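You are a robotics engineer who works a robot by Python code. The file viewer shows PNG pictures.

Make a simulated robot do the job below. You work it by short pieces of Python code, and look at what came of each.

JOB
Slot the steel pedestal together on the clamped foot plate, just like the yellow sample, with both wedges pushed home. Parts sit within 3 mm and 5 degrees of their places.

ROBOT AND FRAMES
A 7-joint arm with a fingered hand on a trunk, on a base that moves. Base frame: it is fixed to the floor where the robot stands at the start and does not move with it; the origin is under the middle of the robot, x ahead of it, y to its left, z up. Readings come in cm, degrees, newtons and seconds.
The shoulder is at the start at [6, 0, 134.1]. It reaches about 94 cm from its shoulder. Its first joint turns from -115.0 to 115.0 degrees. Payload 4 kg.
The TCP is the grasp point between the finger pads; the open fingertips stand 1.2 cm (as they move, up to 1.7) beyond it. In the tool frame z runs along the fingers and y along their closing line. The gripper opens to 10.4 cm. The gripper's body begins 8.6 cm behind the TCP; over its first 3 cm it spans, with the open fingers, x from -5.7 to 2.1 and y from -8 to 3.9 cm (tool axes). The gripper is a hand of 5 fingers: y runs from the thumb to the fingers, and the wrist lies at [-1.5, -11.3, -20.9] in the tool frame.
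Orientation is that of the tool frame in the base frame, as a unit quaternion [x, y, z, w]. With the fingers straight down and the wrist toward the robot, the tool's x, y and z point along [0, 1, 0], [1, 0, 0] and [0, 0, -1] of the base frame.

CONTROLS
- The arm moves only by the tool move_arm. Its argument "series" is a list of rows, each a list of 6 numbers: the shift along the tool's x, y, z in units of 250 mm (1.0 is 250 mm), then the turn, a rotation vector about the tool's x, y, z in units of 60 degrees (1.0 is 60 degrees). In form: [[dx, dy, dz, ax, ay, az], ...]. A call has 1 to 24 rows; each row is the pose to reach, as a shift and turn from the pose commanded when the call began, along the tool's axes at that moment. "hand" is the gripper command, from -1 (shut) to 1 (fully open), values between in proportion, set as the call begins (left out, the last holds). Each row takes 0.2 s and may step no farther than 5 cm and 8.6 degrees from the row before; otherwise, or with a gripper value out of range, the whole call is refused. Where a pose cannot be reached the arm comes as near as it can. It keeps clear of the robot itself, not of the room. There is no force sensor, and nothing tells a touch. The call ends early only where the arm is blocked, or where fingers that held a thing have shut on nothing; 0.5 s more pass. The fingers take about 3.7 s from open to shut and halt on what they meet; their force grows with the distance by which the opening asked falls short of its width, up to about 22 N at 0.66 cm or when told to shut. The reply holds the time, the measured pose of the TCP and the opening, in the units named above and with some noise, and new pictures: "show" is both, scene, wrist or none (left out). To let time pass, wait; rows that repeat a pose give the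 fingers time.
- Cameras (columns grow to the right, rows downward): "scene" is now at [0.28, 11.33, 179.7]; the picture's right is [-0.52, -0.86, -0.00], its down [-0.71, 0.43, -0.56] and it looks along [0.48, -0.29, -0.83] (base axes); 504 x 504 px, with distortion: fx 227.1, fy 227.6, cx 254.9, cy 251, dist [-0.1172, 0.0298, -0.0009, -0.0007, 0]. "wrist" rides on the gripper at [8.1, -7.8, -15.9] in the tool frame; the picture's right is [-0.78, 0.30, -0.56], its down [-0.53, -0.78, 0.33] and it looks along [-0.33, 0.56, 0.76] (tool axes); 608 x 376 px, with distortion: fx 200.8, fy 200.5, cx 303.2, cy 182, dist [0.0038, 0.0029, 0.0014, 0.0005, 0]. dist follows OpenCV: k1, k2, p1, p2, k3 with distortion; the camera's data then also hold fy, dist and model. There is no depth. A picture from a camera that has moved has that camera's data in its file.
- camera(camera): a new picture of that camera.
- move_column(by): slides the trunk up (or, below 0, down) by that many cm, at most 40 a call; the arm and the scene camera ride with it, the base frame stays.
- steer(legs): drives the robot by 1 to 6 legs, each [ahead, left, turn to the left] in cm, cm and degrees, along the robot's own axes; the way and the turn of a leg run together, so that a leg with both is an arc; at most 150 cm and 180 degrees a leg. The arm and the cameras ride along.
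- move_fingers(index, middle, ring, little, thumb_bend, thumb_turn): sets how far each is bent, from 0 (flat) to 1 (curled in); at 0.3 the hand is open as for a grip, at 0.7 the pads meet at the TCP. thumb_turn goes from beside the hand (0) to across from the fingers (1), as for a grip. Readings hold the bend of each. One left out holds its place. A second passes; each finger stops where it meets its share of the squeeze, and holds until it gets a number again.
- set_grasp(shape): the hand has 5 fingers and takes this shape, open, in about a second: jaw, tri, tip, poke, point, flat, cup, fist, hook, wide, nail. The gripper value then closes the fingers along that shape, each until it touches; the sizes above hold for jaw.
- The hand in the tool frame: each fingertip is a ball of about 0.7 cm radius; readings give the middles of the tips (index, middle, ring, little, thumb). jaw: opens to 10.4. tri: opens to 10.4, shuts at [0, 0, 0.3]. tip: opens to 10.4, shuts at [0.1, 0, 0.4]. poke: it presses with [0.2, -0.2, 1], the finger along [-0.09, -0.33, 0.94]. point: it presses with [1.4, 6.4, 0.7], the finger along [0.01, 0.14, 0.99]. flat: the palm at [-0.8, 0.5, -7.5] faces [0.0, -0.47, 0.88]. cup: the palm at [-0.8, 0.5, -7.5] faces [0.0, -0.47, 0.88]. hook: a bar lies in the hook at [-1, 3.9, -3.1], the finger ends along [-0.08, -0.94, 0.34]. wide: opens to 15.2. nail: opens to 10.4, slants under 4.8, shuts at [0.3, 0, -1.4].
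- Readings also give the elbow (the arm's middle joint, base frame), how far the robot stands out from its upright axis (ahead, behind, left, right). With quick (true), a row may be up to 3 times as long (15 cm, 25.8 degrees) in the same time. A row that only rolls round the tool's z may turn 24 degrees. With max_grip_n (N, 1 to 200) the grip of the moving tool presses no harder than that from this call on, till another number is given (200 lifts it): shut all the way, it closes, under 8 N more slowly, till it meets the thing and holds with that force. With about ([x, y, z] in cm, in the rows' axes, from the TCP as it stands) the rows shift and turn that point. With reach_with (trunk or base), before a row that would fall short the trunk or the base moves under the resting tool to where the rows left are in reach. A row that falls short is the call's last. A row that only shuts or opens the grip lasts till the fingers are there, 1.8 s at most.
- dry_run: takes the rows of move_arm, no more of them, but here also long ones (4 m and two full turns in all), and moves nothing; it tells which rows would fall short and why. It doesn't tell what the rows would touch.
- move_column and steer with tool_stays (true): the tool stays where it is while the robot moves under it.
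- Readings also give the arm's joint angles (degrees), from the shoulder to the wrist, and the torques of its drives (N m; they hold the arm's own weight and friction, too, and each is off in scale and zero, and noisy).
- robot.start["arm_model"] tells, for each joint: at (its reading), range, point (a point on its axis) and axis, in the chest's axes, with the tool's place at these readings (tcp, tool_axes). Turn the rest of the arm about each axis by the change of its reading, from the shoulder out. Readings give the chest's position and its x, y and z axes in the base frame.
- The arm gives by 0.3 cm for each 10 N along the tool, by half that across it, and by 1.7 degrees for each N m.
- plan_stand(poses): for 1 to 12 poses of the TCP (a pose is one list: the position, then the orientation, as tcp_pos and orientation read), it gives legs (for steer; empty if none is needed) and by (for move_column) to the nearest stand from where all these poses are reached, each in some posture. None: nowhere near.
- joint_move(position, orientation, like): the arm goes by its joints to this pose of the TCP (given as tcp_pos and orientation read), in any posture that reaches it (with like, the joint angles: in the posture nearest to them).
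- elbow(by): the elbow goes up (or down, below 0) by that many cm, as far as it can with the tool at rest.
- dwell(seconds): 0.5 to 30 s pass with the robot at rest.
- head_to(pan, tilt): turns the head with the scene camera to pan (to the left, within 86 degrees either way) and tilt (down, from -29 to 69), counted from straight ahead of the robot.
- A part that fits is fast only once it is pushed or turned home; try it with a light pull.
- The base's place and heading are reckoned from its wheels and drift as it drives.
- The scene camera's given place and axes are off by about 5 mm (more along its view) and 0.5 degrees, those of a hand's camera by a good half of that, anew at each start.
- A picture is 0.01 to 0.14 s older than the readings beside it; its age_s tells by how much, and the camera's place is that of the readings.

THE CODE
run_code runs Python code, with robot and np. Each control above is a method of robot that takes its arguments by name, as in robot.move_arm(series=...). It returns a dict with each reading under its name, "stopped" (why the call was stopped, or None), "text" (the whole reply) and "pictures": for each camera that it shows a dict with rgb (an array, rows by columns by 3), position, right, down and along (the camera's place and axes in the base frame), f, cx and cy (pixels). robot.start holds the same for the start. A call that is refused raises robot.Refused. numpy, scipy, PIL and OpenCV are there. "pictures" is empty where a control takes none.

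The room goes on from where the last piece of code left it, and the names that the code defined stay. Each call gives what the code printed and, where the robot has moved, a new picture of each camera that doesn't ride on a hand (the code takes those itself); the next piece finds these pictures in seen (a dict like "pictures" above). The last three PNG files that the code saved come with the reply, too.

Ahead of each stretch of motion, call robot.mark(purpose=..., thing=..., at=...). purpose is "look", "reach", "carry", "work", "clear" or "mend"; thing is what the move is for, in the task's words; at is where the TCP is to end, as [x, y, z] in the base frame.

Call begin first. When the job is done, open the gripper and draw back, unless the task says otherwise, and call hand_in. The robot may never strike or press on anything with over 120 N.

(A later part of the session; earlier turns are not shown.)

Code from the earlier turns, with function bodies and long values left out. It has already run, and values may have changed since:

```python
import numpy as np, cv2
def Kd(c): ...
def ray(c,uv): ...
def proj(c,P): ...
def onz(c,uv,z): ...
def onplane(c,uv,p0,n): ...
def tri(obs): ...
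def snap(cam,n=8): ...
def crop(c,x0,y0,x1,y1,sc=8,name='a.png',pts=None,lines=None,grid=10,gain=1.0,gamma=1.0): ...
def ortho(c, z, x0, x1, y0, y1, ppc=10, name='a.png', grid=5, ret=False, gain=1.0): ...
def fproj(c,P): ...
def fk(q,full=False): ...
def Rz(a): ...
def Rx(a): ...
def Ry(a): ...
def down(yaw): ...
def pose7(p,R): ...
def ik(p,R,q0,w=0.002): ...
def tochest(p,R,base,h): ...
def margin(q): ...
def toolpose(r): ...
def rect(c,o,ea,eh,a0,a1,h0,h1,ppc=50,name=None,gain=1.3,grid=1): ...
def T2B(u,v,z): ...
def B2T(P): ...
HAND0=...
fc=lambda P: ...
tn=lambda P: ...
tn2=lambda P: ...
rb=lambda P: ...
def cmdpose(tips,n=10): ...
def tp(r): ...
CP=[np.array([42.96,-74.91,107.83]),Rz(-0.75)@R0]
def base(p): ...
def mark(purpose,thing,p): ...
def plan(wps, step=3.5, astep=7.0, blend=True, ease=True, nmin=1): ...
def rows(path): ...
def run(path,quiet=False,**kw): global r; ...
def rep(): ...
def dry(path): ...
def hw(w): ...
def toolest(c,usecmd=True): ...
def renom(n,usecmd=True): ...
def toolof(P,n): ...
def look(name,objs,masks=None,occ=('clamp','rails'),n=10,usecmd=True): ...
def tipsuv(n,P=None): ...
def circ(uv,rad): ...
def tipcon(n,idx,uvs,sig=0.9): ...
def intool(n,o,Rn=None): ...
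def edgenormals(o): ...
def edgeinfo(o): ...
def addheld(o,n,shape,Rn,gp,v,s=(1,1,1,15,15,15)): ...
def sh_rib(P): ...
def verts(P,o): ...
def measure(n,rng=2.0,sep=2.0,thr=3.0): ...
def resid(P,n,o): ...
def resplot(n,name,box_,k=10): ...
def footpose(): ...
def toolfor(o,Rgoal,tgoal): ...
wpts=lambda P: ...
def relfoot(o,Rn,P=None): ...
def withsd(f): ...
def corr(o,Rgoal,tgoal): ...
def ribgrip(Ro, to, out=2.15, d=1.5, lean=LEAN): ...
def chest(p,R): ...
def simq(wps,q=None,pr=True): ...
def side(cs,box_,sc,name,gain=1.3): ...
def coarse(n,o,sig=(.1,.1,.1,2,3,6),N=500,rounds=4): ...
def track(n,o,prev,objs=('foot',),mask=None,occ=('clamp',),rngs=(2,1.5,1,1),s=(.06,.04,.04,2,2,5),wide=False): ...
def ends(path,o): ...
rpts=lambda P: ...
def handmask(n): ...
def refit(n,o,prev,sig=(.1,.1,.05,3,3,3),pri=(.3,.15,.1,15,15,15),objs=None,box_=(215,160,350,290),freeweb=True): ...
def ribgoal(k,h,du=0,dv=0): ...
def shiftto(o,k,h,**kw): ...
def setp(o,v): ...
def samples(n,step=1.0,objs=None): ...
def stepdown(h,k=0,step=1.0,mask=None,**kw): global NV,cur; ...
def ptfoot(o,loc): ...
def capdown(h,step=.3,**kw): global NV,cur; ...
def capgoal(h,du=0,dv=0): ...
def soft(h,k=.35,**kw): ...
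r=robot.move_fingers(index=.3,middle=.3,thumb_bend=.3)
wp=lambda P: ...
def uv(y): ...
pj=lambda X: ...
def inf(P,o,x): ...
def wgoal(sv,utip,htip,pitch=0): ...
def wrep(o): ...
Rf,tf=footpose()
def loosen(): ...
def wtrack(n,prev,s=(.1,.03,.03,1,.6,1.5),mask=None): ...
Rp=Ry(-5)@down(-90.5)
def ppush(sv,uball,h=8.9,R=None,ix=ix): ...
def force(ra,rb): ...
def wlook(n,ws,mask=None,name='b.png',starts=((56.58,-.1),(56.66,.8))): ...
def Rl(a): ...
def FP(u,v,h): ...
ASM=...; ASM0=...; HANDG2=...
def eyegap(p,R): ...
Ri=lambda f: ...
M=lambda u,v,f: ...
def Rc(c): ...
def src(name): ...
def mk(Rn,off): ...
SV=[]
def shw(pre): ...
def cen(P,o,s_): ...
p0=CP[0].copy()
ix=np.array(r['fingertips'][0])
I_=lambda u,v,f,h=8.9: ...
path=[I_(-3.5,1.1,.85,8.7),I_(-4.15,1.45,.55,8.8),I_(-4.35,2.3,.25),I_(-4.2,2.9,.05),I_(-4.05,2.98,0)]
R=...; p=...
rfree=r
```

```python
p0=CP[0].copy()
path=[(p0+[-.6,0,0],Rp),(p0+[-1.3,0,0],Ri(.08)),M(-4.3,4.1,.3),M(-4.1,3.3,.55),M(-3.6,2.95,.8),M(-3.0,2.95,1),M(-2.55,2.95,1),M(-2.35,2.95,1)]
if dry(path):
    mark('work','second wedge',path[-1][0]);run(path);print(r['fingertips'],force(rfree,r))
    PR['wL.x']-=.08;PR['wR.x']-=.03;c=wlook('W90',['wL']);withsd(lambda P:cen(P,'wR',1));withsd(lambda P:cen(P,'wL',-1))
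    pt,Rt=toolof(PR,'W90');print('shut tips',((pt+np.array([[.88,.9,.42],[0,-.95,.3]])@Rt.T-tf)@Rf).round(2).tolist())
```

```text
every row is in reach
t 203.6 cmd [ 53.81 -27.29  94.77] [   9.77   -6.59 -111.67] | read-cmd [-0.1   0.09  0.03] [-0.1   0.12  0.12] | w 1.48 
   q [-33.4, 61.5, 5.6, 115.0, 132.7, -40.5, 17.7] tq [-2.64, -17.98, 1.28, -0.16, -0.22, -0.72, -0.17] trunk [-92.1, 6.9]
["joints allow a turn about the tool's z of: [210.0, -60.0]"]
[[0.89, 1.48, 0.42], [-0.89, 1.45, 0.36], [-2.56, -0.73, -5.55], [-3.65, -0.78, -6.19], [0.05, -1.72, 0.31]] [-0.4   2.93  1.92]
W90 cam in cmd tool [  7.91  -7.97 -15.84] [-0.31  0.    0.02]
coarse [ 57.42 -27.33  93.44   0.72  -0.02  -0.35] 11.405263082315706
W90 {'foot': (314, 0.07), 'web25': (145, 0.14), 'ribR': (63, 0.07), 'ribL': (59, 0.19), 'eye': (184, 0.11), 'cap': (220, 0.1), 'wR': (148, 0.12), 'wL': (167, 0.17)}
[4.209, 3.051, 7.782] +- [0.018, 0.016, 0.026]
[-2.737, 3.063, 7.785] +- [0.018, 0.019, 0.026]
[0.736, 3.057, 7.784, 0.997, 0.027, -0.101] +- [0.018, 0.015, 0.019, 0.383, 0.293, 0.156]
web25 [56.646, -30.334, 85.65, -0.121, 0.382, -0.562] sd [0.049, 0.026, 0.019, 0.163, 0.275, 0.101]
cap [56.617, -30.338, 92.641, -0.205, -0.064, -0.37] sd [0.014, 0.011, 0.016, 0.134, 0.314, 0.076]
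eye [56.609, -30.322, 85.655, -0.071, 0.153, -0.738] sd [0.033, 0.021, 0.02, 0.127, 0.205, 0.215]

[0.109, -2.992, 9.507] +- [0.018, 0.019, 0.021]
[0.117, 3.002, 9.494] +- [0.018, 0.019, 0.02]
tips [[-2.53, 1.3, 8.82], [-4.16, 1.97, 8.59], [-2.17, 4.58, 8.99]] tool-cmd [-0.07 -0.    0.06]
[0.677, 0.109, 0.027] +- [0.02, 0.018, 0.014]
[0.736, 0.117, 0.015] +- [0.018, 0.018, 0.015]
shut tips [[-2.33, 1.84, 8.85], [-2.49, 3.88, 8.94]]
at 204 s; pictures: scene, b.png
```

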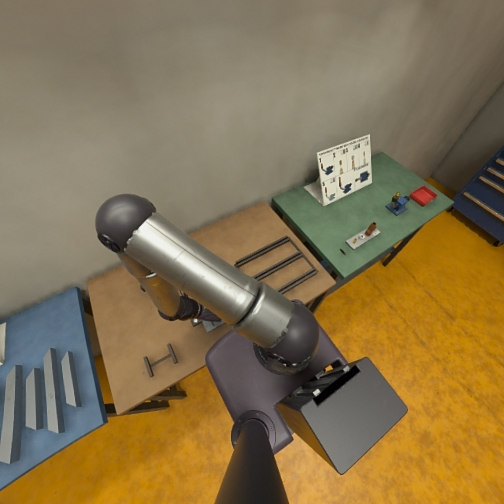

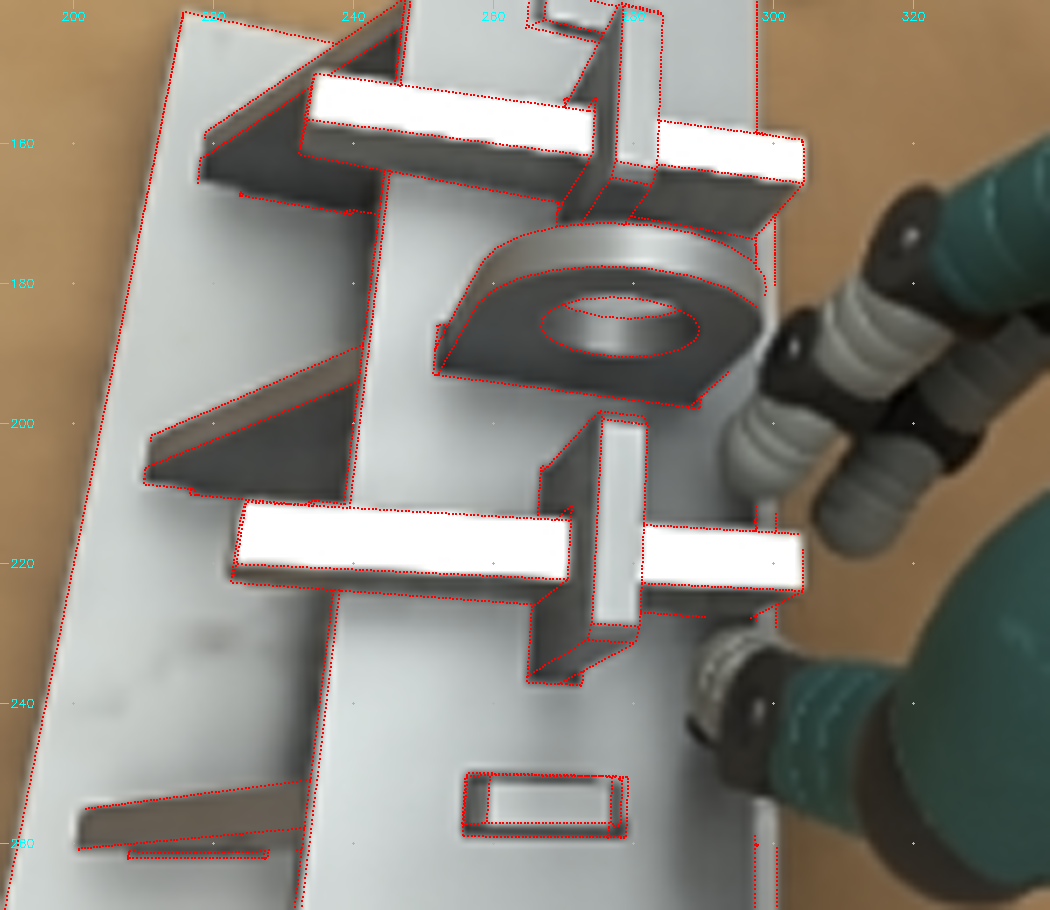

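```python
rfree2=r;p0=CP[0]+[.1,.15,0];R=CP[1]
run([(p0,R),(p0,R)],hand=-1,max_grip_n=1);print(r['fingertips'],r['bend'],force(rfree2,r))
c=wlook('W91',['wL'],mask=HANDG2);withsd(lambda P:cen(P,'wR',1));withsd(lambda P:cen(P,'wL',-1));side([VIEW['W86']['c'],c],(220,135,330,265),6,'a.png',gain=1)
```

```text
t 205.1 cmd [ 53.91 -27.14  94.77] [   9.77   -6.59 -111.67] | read-cmd [0.03 0.2  0.04] [-0.1   0.12  0.12] | w 0.03 
   q [-33.3, 61.5, 5.9, 114.6, 132.9, -40.9, 17.6] tq [-2.2, -16.96, 0.63, 0.68, -0.2, -0.96, -0.07] trunk [-92.1, 6.9]
["joints allow a turn about the tool's z of: [210.0, -60.0]"]
[[0.84, 0.91, 0.46], [-0.95, 0.7, 0.43], [-2.63, -0.71, -5.63], [-3.71, -0.8, -6.28], [0.08, -0.82, 0.41]] [0.67, 0.7, 0.96, 0.97, 0.7, 1.0] [-0.2  -2.09 -1.69]
W91 cam in cmd tool [  8.01  -7.86 -16.04] [-0.29  0.    0.04]
coarse [ 57.39 -27.27  93.43   1.     0.02  -0.59] 11.33757550334003
W91 {'foot': (304, 0.07), 'web25': (145, 0.13), 'ribR': (63, 0.06), 'ribL': (56, 0.09), 'eye': (195, 0.08), 'cap': (196, 0.12), 'wR': (154, 0.1), 'wL': (140, 0.16)}
[4.178, 3.069, 7.788] +- [0.024, 0.017, 0.027]
[-2.768, 3.032, 7.788] +- [0.024, 0.023, 0.026]
[0.705, 3.05, 7.788, 0.892, 0.005, 0.306] +- [0.024, 0.016, 0.019, 0.432, 0.298, 0.192]
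web25 [56.618, -30.329, 85.648, -0.077, 0.339, -0.394] sd [0.052, 0.026, 0.019, 0.164, 0.288, 0.106]
cap [56.597, -30.339, 92.632, -0.29, -0.017, -0.276] sd [0.015, 0.011, 0.016, 0.138, 0.32, 0.087]
eye [56.608, -30.317, 85.655, -0.024, 0.176, -0.706] sd [0.03, 0.019, 0.019, 0.121, 0.195, 0.203]

[0.083, -2.994, 9.502] +- [0.019, 0.019, 0.022]
[0.073, 3.0, 9.494] +- [0.018, 0.019, 0.02]
tips [[-2.23, 2.09, 8.81], [-3.8, 2.94, 8.56], [-2.31, 3.98, 8.84]] tool-cmd [-0.03  0.09  0.06]
[0.647, 0.083, 0.012] +- [0.023, 0.019, 0.014]
[0.705, 0.073, -0.01] +- [0.024, 0.018, 0.016]
at 205 s; pictures: scene, b.png, a.png
```

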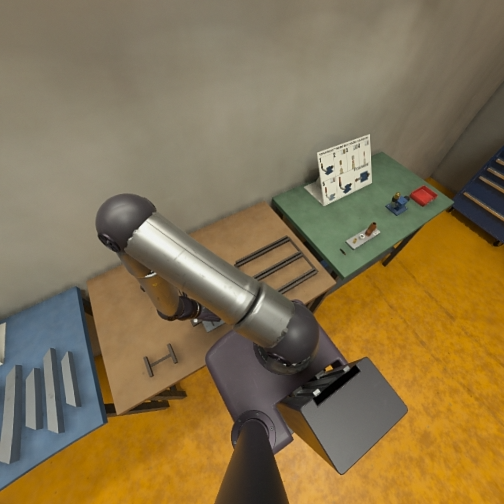

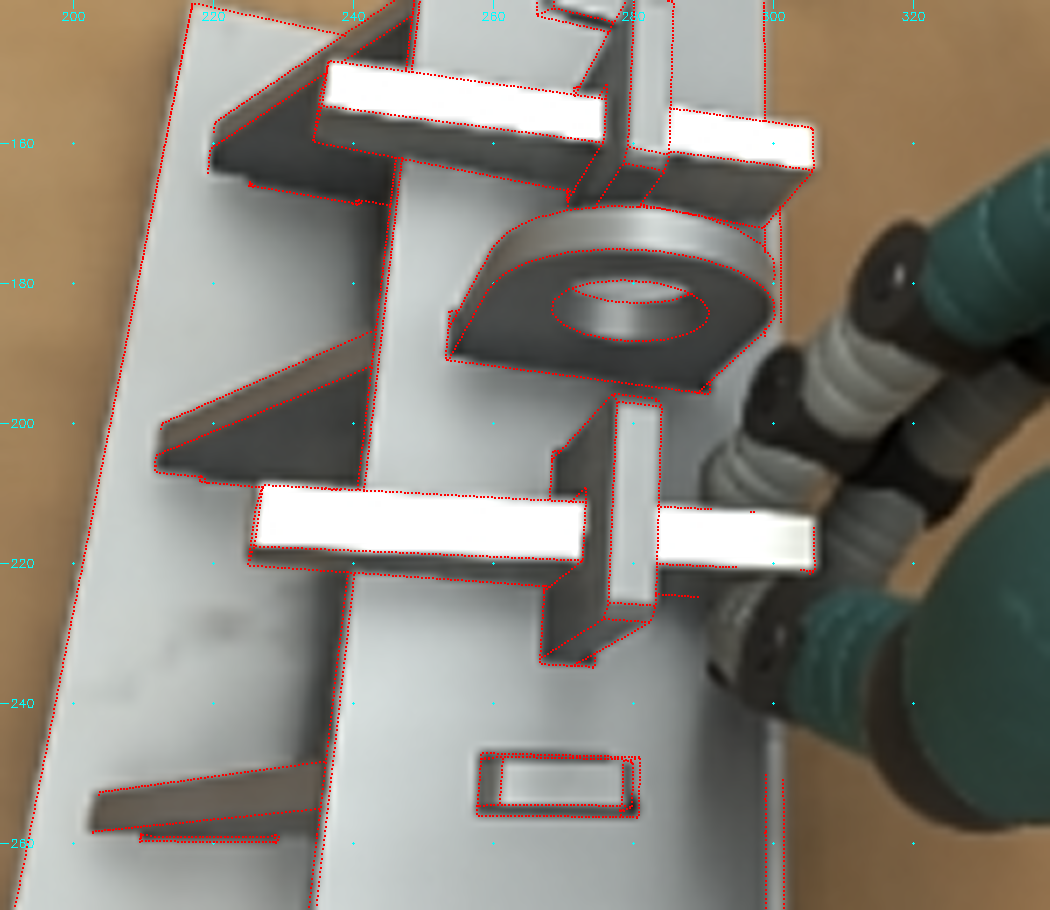

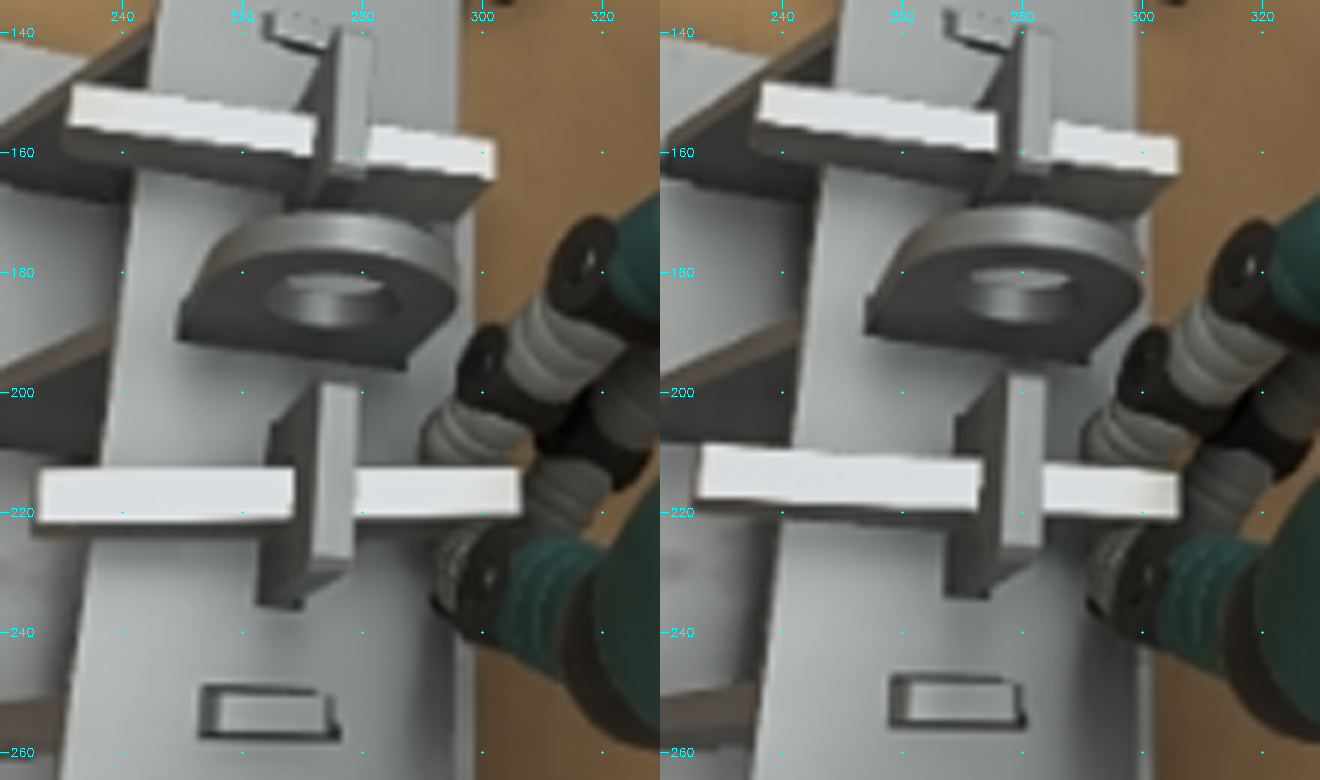

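```python
p0=CP[0].copy();R=CP[1];t91=toolof(PR,'W91')[0];r91=r
run([(p0+[-.11,-.02,0],R),(p0+[-.22,-.02,0],R)]);print(r['fingertips'],force(r91,r))
PR['wL.x']-=.05;c=wlook('W92',['wL'],mask=HANDG2);withsd(lambda P:cen(P,'wR',1));withsd(lambda P:cen(P,'wL',-1));print('tool moved',toolof(PR,'W92')[0]-t91);side([VIEW['W91']['c'],c],(220,135,330,265),6,'a.png',gain=1)
```

```text
t 205.8 cmd [ 53.69 -27.16  94.77] [   9.77   -6.59 -111.67] | read-cmd [-0.04  0.21  0.1 ] [-0.1   0.12  0.12] | w 0.03 
   q [-33.5, 61.5, 5.8, 114.8, 132.8, -40.6, 18.0] tq [-3.57, -16.54, 0.92, 2.46, -0.11, -0.94, -0.02] trunk [-92.1, 6.9]
["joints allow a turn about the tool's z of: [210.0, -60.0]"]
[[0.9, 0.95, 0.38], [-0.95, 0.7, 0.43], [-2.63, -0.71, -5.63], [-3.71, -0.8, -6.28], [0.08, -0.82, 0.41]] [-2.11  0.08  0.26]
W92 cam in cmd tool [  7.85  -7.91 -15.86] [-0.24  0.1  -0.04]
coarse [ 57.3  -27.27  93.44   0.89  -0.    -0.18] 11.407423806391431
W92 {'foot': (310, 0.08), 'web25': (141, 0.12), 'ribR': (64, 0.07), 'ribL': (53, 0.15), 'eye': (197, 0.1), 'cap': (202, 0.08), 'wR': (155, 0.11), 'wL': (152, 0.16)}
[4.116, 3.08, 7.784] +- [0.022, 0.017, 0.027]
[-2.831, 3.035, 7.787] +- [0.022, 0.022, 0.026]
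[0.642, 3.057, 7.785, 0.964, 0.024, 0.375] +- [0.022, 0.016, 0.019, 0.423, 0.298, 0.176]
web25 [56.632, -30.33, 85.648, -0.121, 0.002, -0.568] sd [0.052, 0.026, 0.019, 0.165, 0.287, 0.106]
cap [56.554, -30.337, 92.629, -0.21, 0.094, -0.422] sd [0.014, 0.011, 0.016, 0.137, 0.319, 0.083]
eye [56.602, -30.315, 85.654, -0.075, 0.106, -0.712] sd [0.03, 0.019, 0.019, 0.12, 0.192, 0.205]

[0.032, -2.988, 9.505] +- [0.018, 0.02, 0.021]
[0.04, 3.006, 9.492] +- [0.018, 0.02, 0.02]
tips [[-2.34, 2.0, 8.83], [-3.93, 2.91, 8.49], [-2.44, 3.94, 8.78]] tool-cmd [ 0.05  0.08 -0.01]
[0.605, 0.032, -0.039] +- [0.022, 0.018, 0.014]
[0.642, 0.04, -0.046] +- [0.022, 0.018, 0.016]
tool moved [-0.14 -0.04 -0.06]
at 206 s; pictures: scene, b.png, a.png
```

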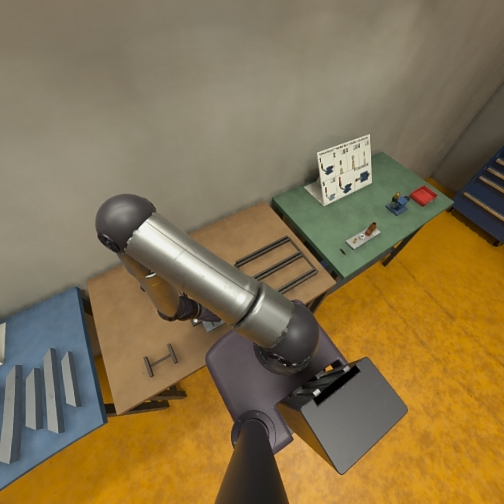

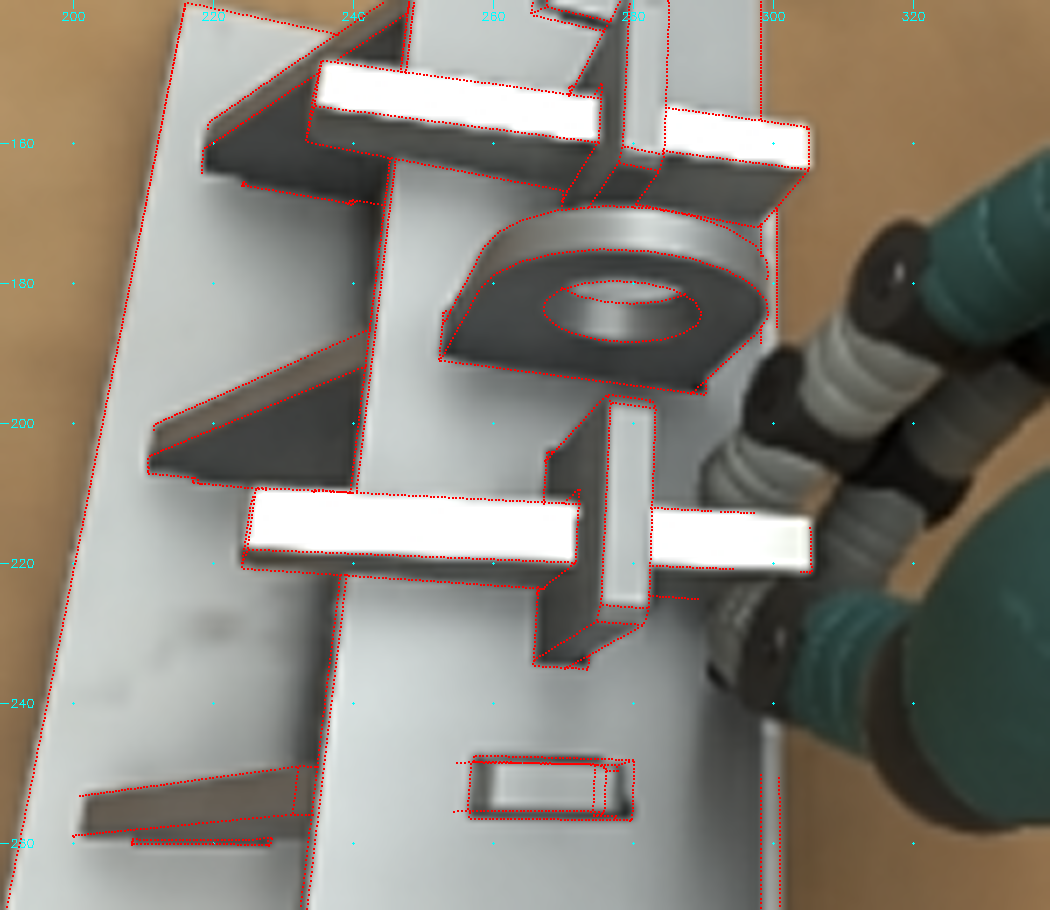

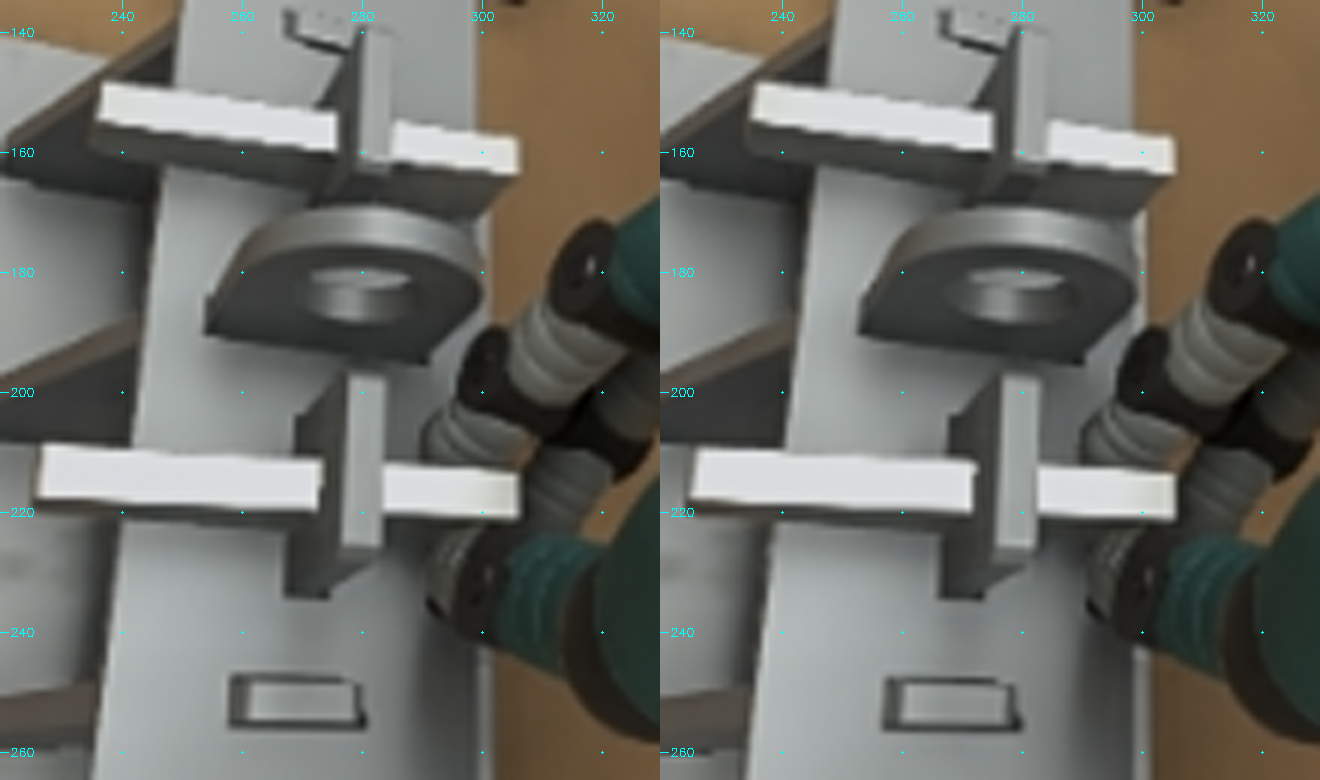

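```python
p0=CP[0].copy();R=CP[1];pE=np.array([47.5,-29.0,104.5]);RE=Ry(-4)@down(-104)
mark('clear','pedestal',pE)
run([(p0,R)],hand=hw(1.6),max_grip_n=200);print(r['fingertips'])
assert r['gripper_width']>1.2
path=plan([(p0+[-2.5,0,1.0],R),(p0+[-5,-.5,5],R),(pE,RE)],step=1.3);print(len(path))
if dry(path):
    run(path,hand=1);print(r['fingertips'])
    c=look('W93',ASM+('wL',),[HAND0],occ=('clamp',))
    for o in ASM0[1:]: PRI[o+'.z']=(PRI[o+'.z'][0],.15)
    for o in('wL','wR'): PRI[o+'.z']=(PRI[o+'.z'][0],.1)
    fit(['W93'],['W93'],quiet=True);fit(['W93'],['W93','wL']+list(ASM[1:]),rngs=(2,1.5,1,1))
    for o in ASM[1:]+('wL',):
        Rn=np.round(Rf.T@OBJ[o]['pose'](PR)[0]);print(o,end=' ');withsd(lambda P:relfoot(o,Rn,P))
    withsd(lambda P:cen(P,'wR',1));withsd(lambda P:cen(P,'wL',-1))
    crop(c,0,0,608,376,2,'a.png',grid=0);show('W93','b.png',objs=['foot','cap','eye'])
    cs=snap('scene',8);crop(cs,120,220,340,400,5,'c.png',grid=0)
```

```text
t 207.3 cmd [ 53.69 -27.16  94.77] [   9.77   -6.59 -111.67] | read-cmd [-0.17 -0.05 -0.02] [-0.1   0.12  0.12] | w 1.82 
   q [-33.5, 61.6, 5.8, 114.9, 132.8, -40.6, 18.0] tq [-2.82, -17.14, 0.78, 0.71, -0.24, -0.81, -0.02] trunk [-92.1, 6.9]
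["joints allow a turn about the tool's z of: [210.0, -60.0]"]
[[0.72, 1.93, 0.38], [-0.9, 1.59, 0.46], [-2.55, -0.66, -5.58], [-3.7, -0.74, -6.21], [0.05, -1.74, 0.23]]
12
every row is in reach
t 210.2 cmd [ 47.5 -29.  104.5] [   3.63   -2.84 -103.95] | read-cmd [-0.09  0.12 -0.04] [ 0.06 -0.11  0.1 ] | w 10.36 
   q [-31.4, 42.5, 12.9, 131.0, 136.6, -47.2, 9.0] tq [-1.6, -14.67, 1.42, 0.23, -0.23, -1.08, -0.1] trunk [-92.1, 6.9]
["joints allow a turn about the tool's z of: [190.0, -30.0]"]
[[0.91, 5.73, 0.3], [-0.87, 5.91, 0.39], [-2.55, -0.66, -5.58], [-3.7, -0.74, -6.21], [-0.01, -5.99, 0.23]]
W93 cam in cmd tool [  7.92  -7.85 -15.96] [-0.14  0.    0.08]
W93 {'foot': (389, 0.06), 'web25': (71, 0.39), 'ribR': (62, 0.11), 'ribL': (56, 0.22), 'eye': (162, 0.08), 'cap': (318, 0.1), 'wR': (149, 0.09), 'wL': (77, 0.11)}
web25 [0.045, -0.013, -0.021, -0.098, -0.237, 0.244] +- [0.058, 0.026, 0.144, 0.226, 0.322, 0.159]
ribR [0.028, -6.015, -0.006, -0.081, 0.021, 0.077] +- [0.035, 0.028, 0.072, 0.267, 0.484, 0.343]
ribL [0.068, 5.983, 0.038, -0.156, 1.26, 0.266] +- [0.058, 0.016, 0.144, 0.212, 0.434, 0.132]
eye [0.004, -0.001, 0.018, -0.053, 0.089, -0.166] +- [0.033, 0.023, 0.082, 0.103, 0.206, 0.211]
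cap [-0.028, -0.033, 6.898, -0.562, 0.101, -0.0] +- [0.013, 0.011, 0.028, 0.174, 0.464, 0.054]
wR [0.613, -3.014, 7.756, 0.537, 0.004, -0.036] +- [0.03, 0.032, 0.084, 0.452, 0.297, 0.195]
wL [0.667, 3.055, 7.76, -0.789, 0.006, 0.863] +- [0.022, 0.027, 0.076, 0.909, 0.296, 0.213]
[0.613, 0.019, -0.028] +- [0.03, 0.021, 0.014]
[0.667, -0.007, -0.028] +- [0.022, 0.019, 0.013]
at 210 s; pictures: scene, a.png, b.png, c.png
```

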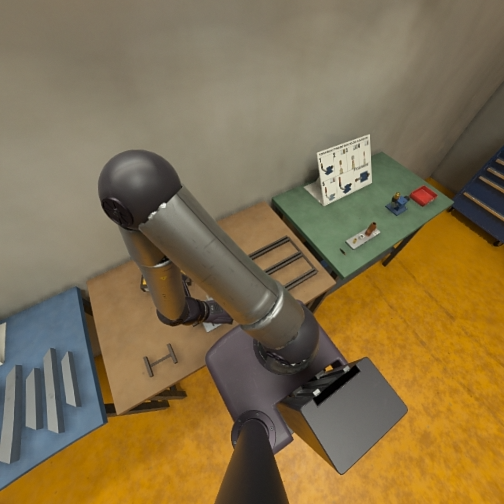

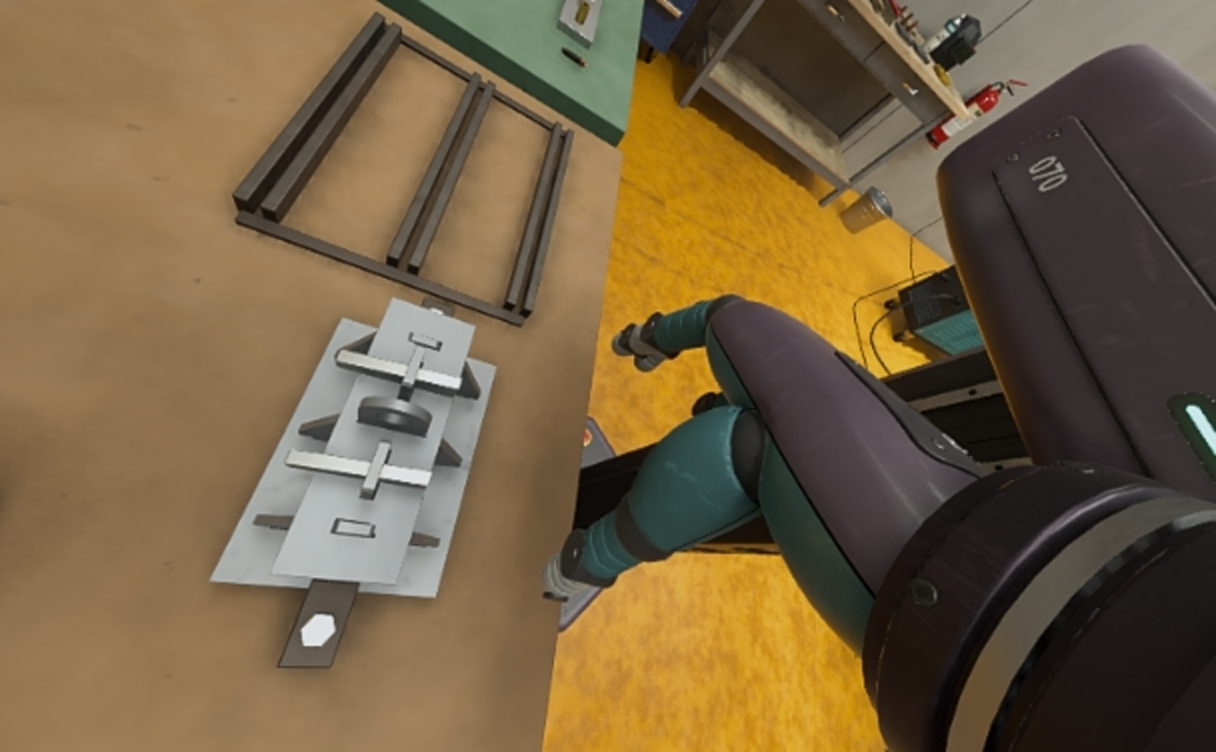

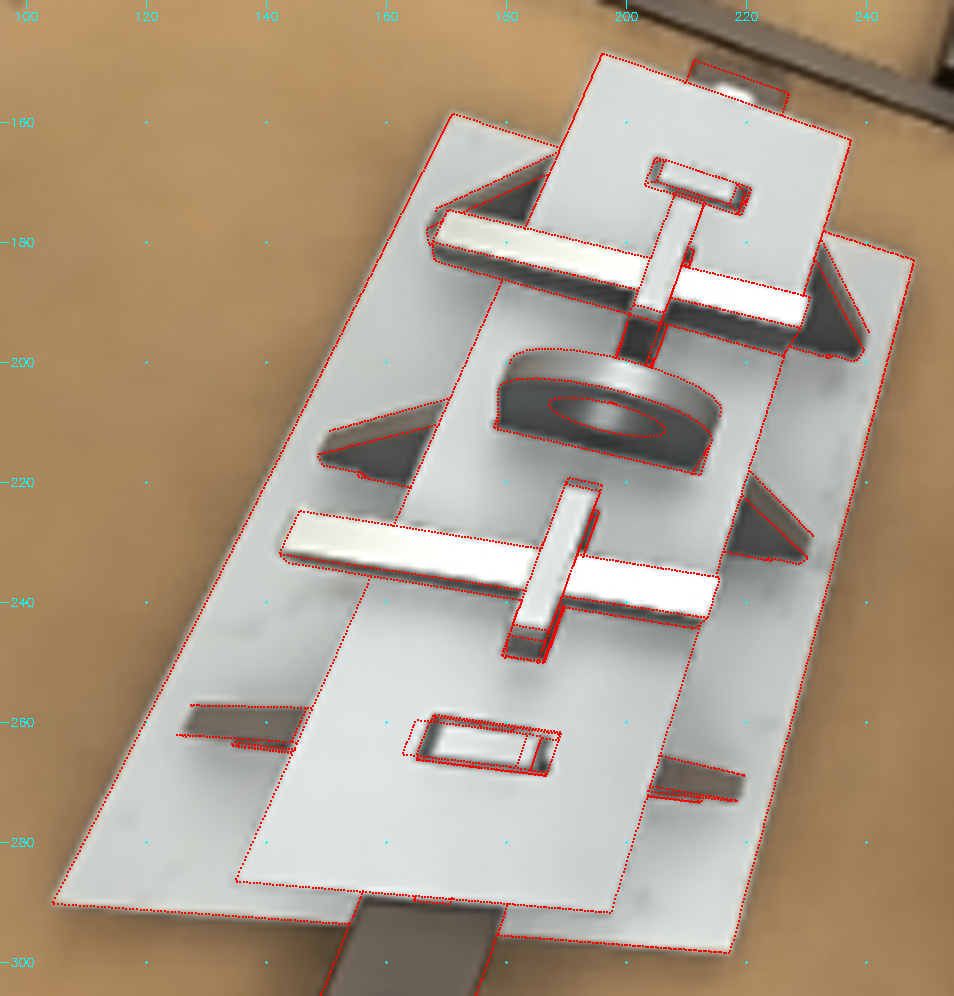

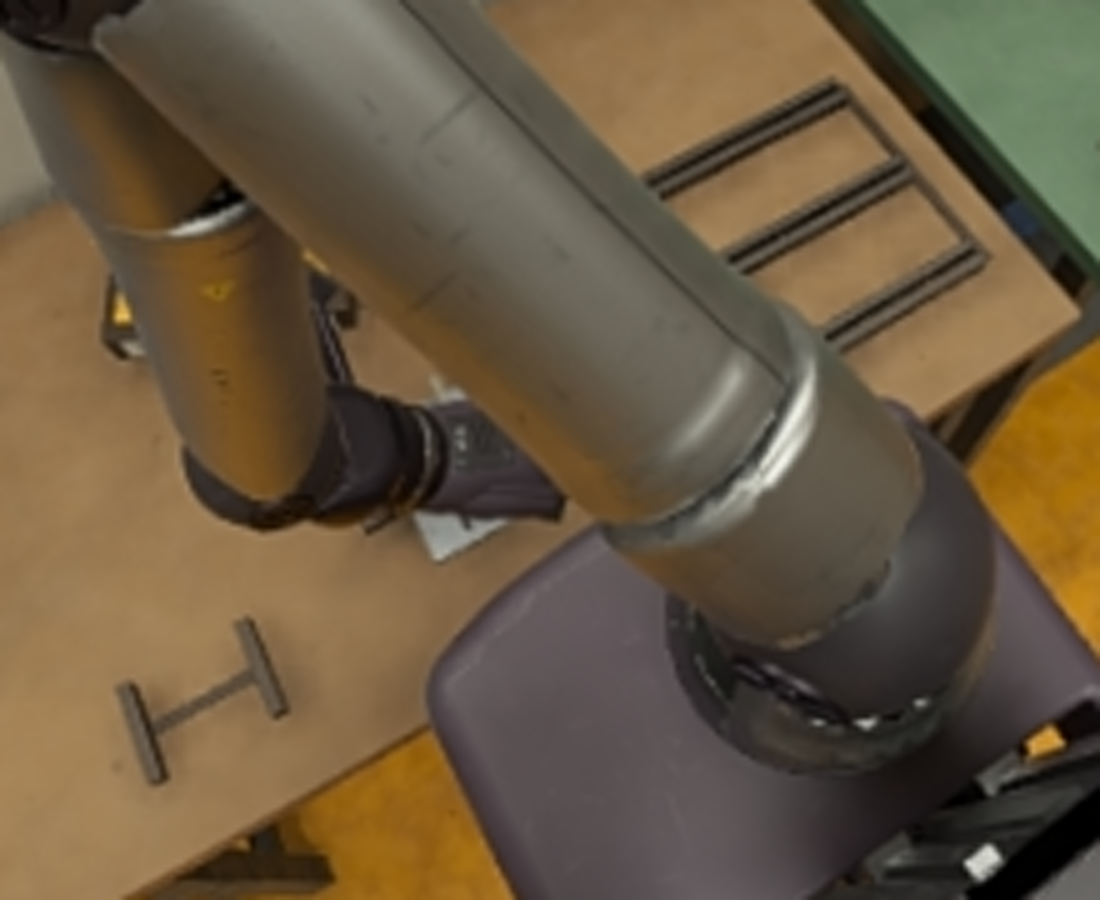

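```python
K93=dict(PR)
for views in (SV,['sW15','sW16','sW18'],['sW22','sW24','sW25']):
    fit(views,['smp','swu','s_L','s_0','s_1','s_T','cW','cL','th','tw','T','er','bias']+views,rngs=(2,1.5,1,1),quiet=True,sep=1.5)
    print(views,'centre',round(PR['swu']+PR['gL']/2,3),[(k,round(float(PR[k]),3)) for k in('s_L','s_0','s_1','s_T','cW','th','T','bias')])
show('sW24','a.png',objs=['s_wR'],pad=6);show('sW18','b.png',objs=['s_wR'],pad=6)
PR.update(K93)
loosen()
for o in('wL','wR'): PRI[o+'.z']=(93.44,.02)
fit(['W93'],['W93','wL','l_L','r_L']+list(ASM[1:]),rngs=(1.5,1,1),sep=1.0,quiet=True);withsd(lambda P:cen(P,'wR',1));withsd(lambda P:cen(P,'wL',-1));wrep('wL');print(PR['l_L'],PR['r_L'])
```

```text
['sW11', 'sW15', 'sW16', 'sW18', 'sW22', 'sW24', 'sW25', 'sW46', 'sW50', 'sW58'] centre 0.359 [('s_L', 7.092), ('s_0', 1.099), ('s_1', 2.042), ('s_T', 0.77), ('cW', 2.923), ('th', 3.807), ('T', 0.598), ('bias', -0.148)]
['sW15', 'sW16', 'sW18'] centre 0.36 [('s_L', 7.125), ('s_0', 1.108), ('s_1', 2.035), ('s_T', 0.757), ('cW', 2.95), ('th', 3.826), ('T', 0.605), ('bias', -0.153)]
['sW22', 'sW24', 'sW25'] centre 0.442 [('s_L', 7.309), ('s_0', 1.038), ('s_1', 2.041), ('s_T', 0.828), ('cW', 3.01), ('th', 3.88), ('T', 0.639), ('bias', 0.071)]
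[0.631, 0.016, -0.03] +- [0.029, 0.021, 0.014]
[0.668, -0.003, -0.032] +- [0.021, 0.019, 0.013]
[4.141, 3.097, 7.787] +- [0.021, 0.017, 0.027]
[-2.804, 3.011, 7.789] +- [0.021, 0.021, 0.027]
[0.668, 3.054, 7.788, -0.354, 0.011, 0.713] +- [0.021, 0.015, 0.02, 0.492, 0.3, 0.176]
6.924359125318061 6.972707212618317
at 210 s; pictures: a.png, b.png
```

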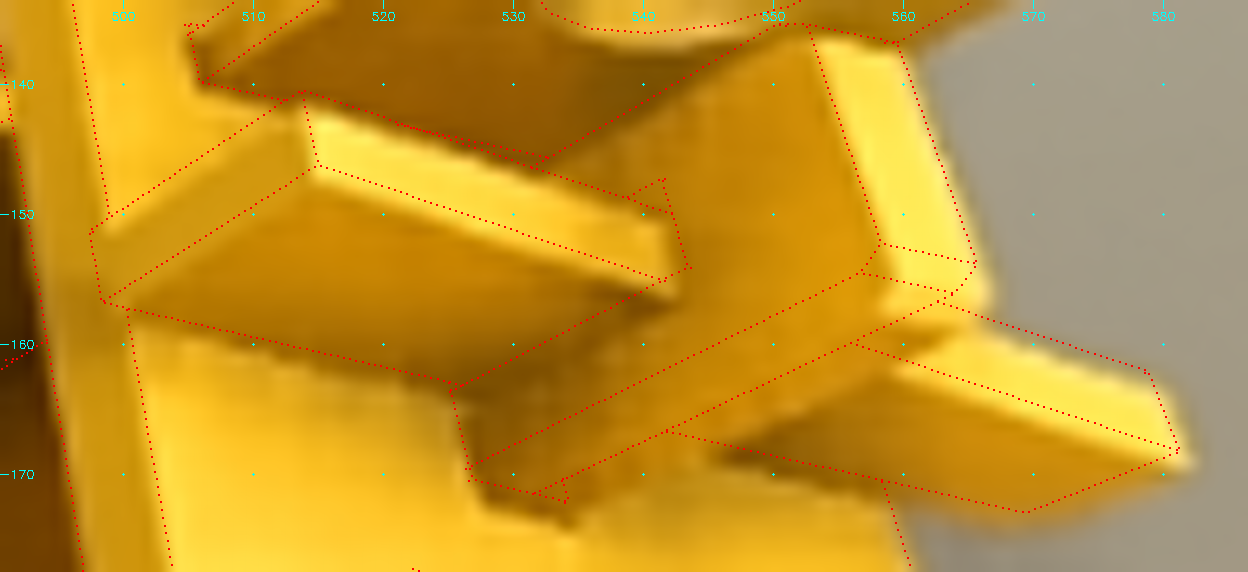

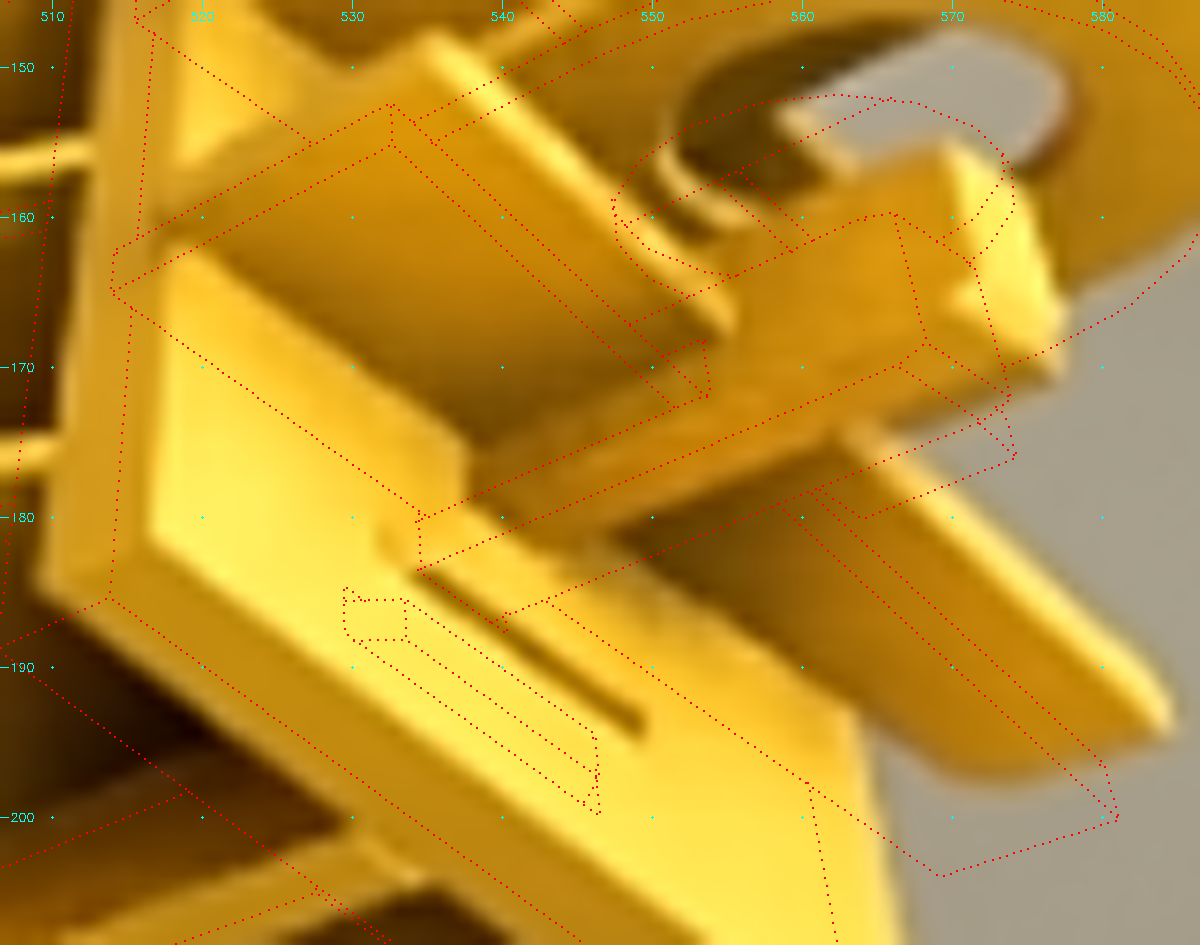

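Request:
hand_in()

```text
Handed in.
```

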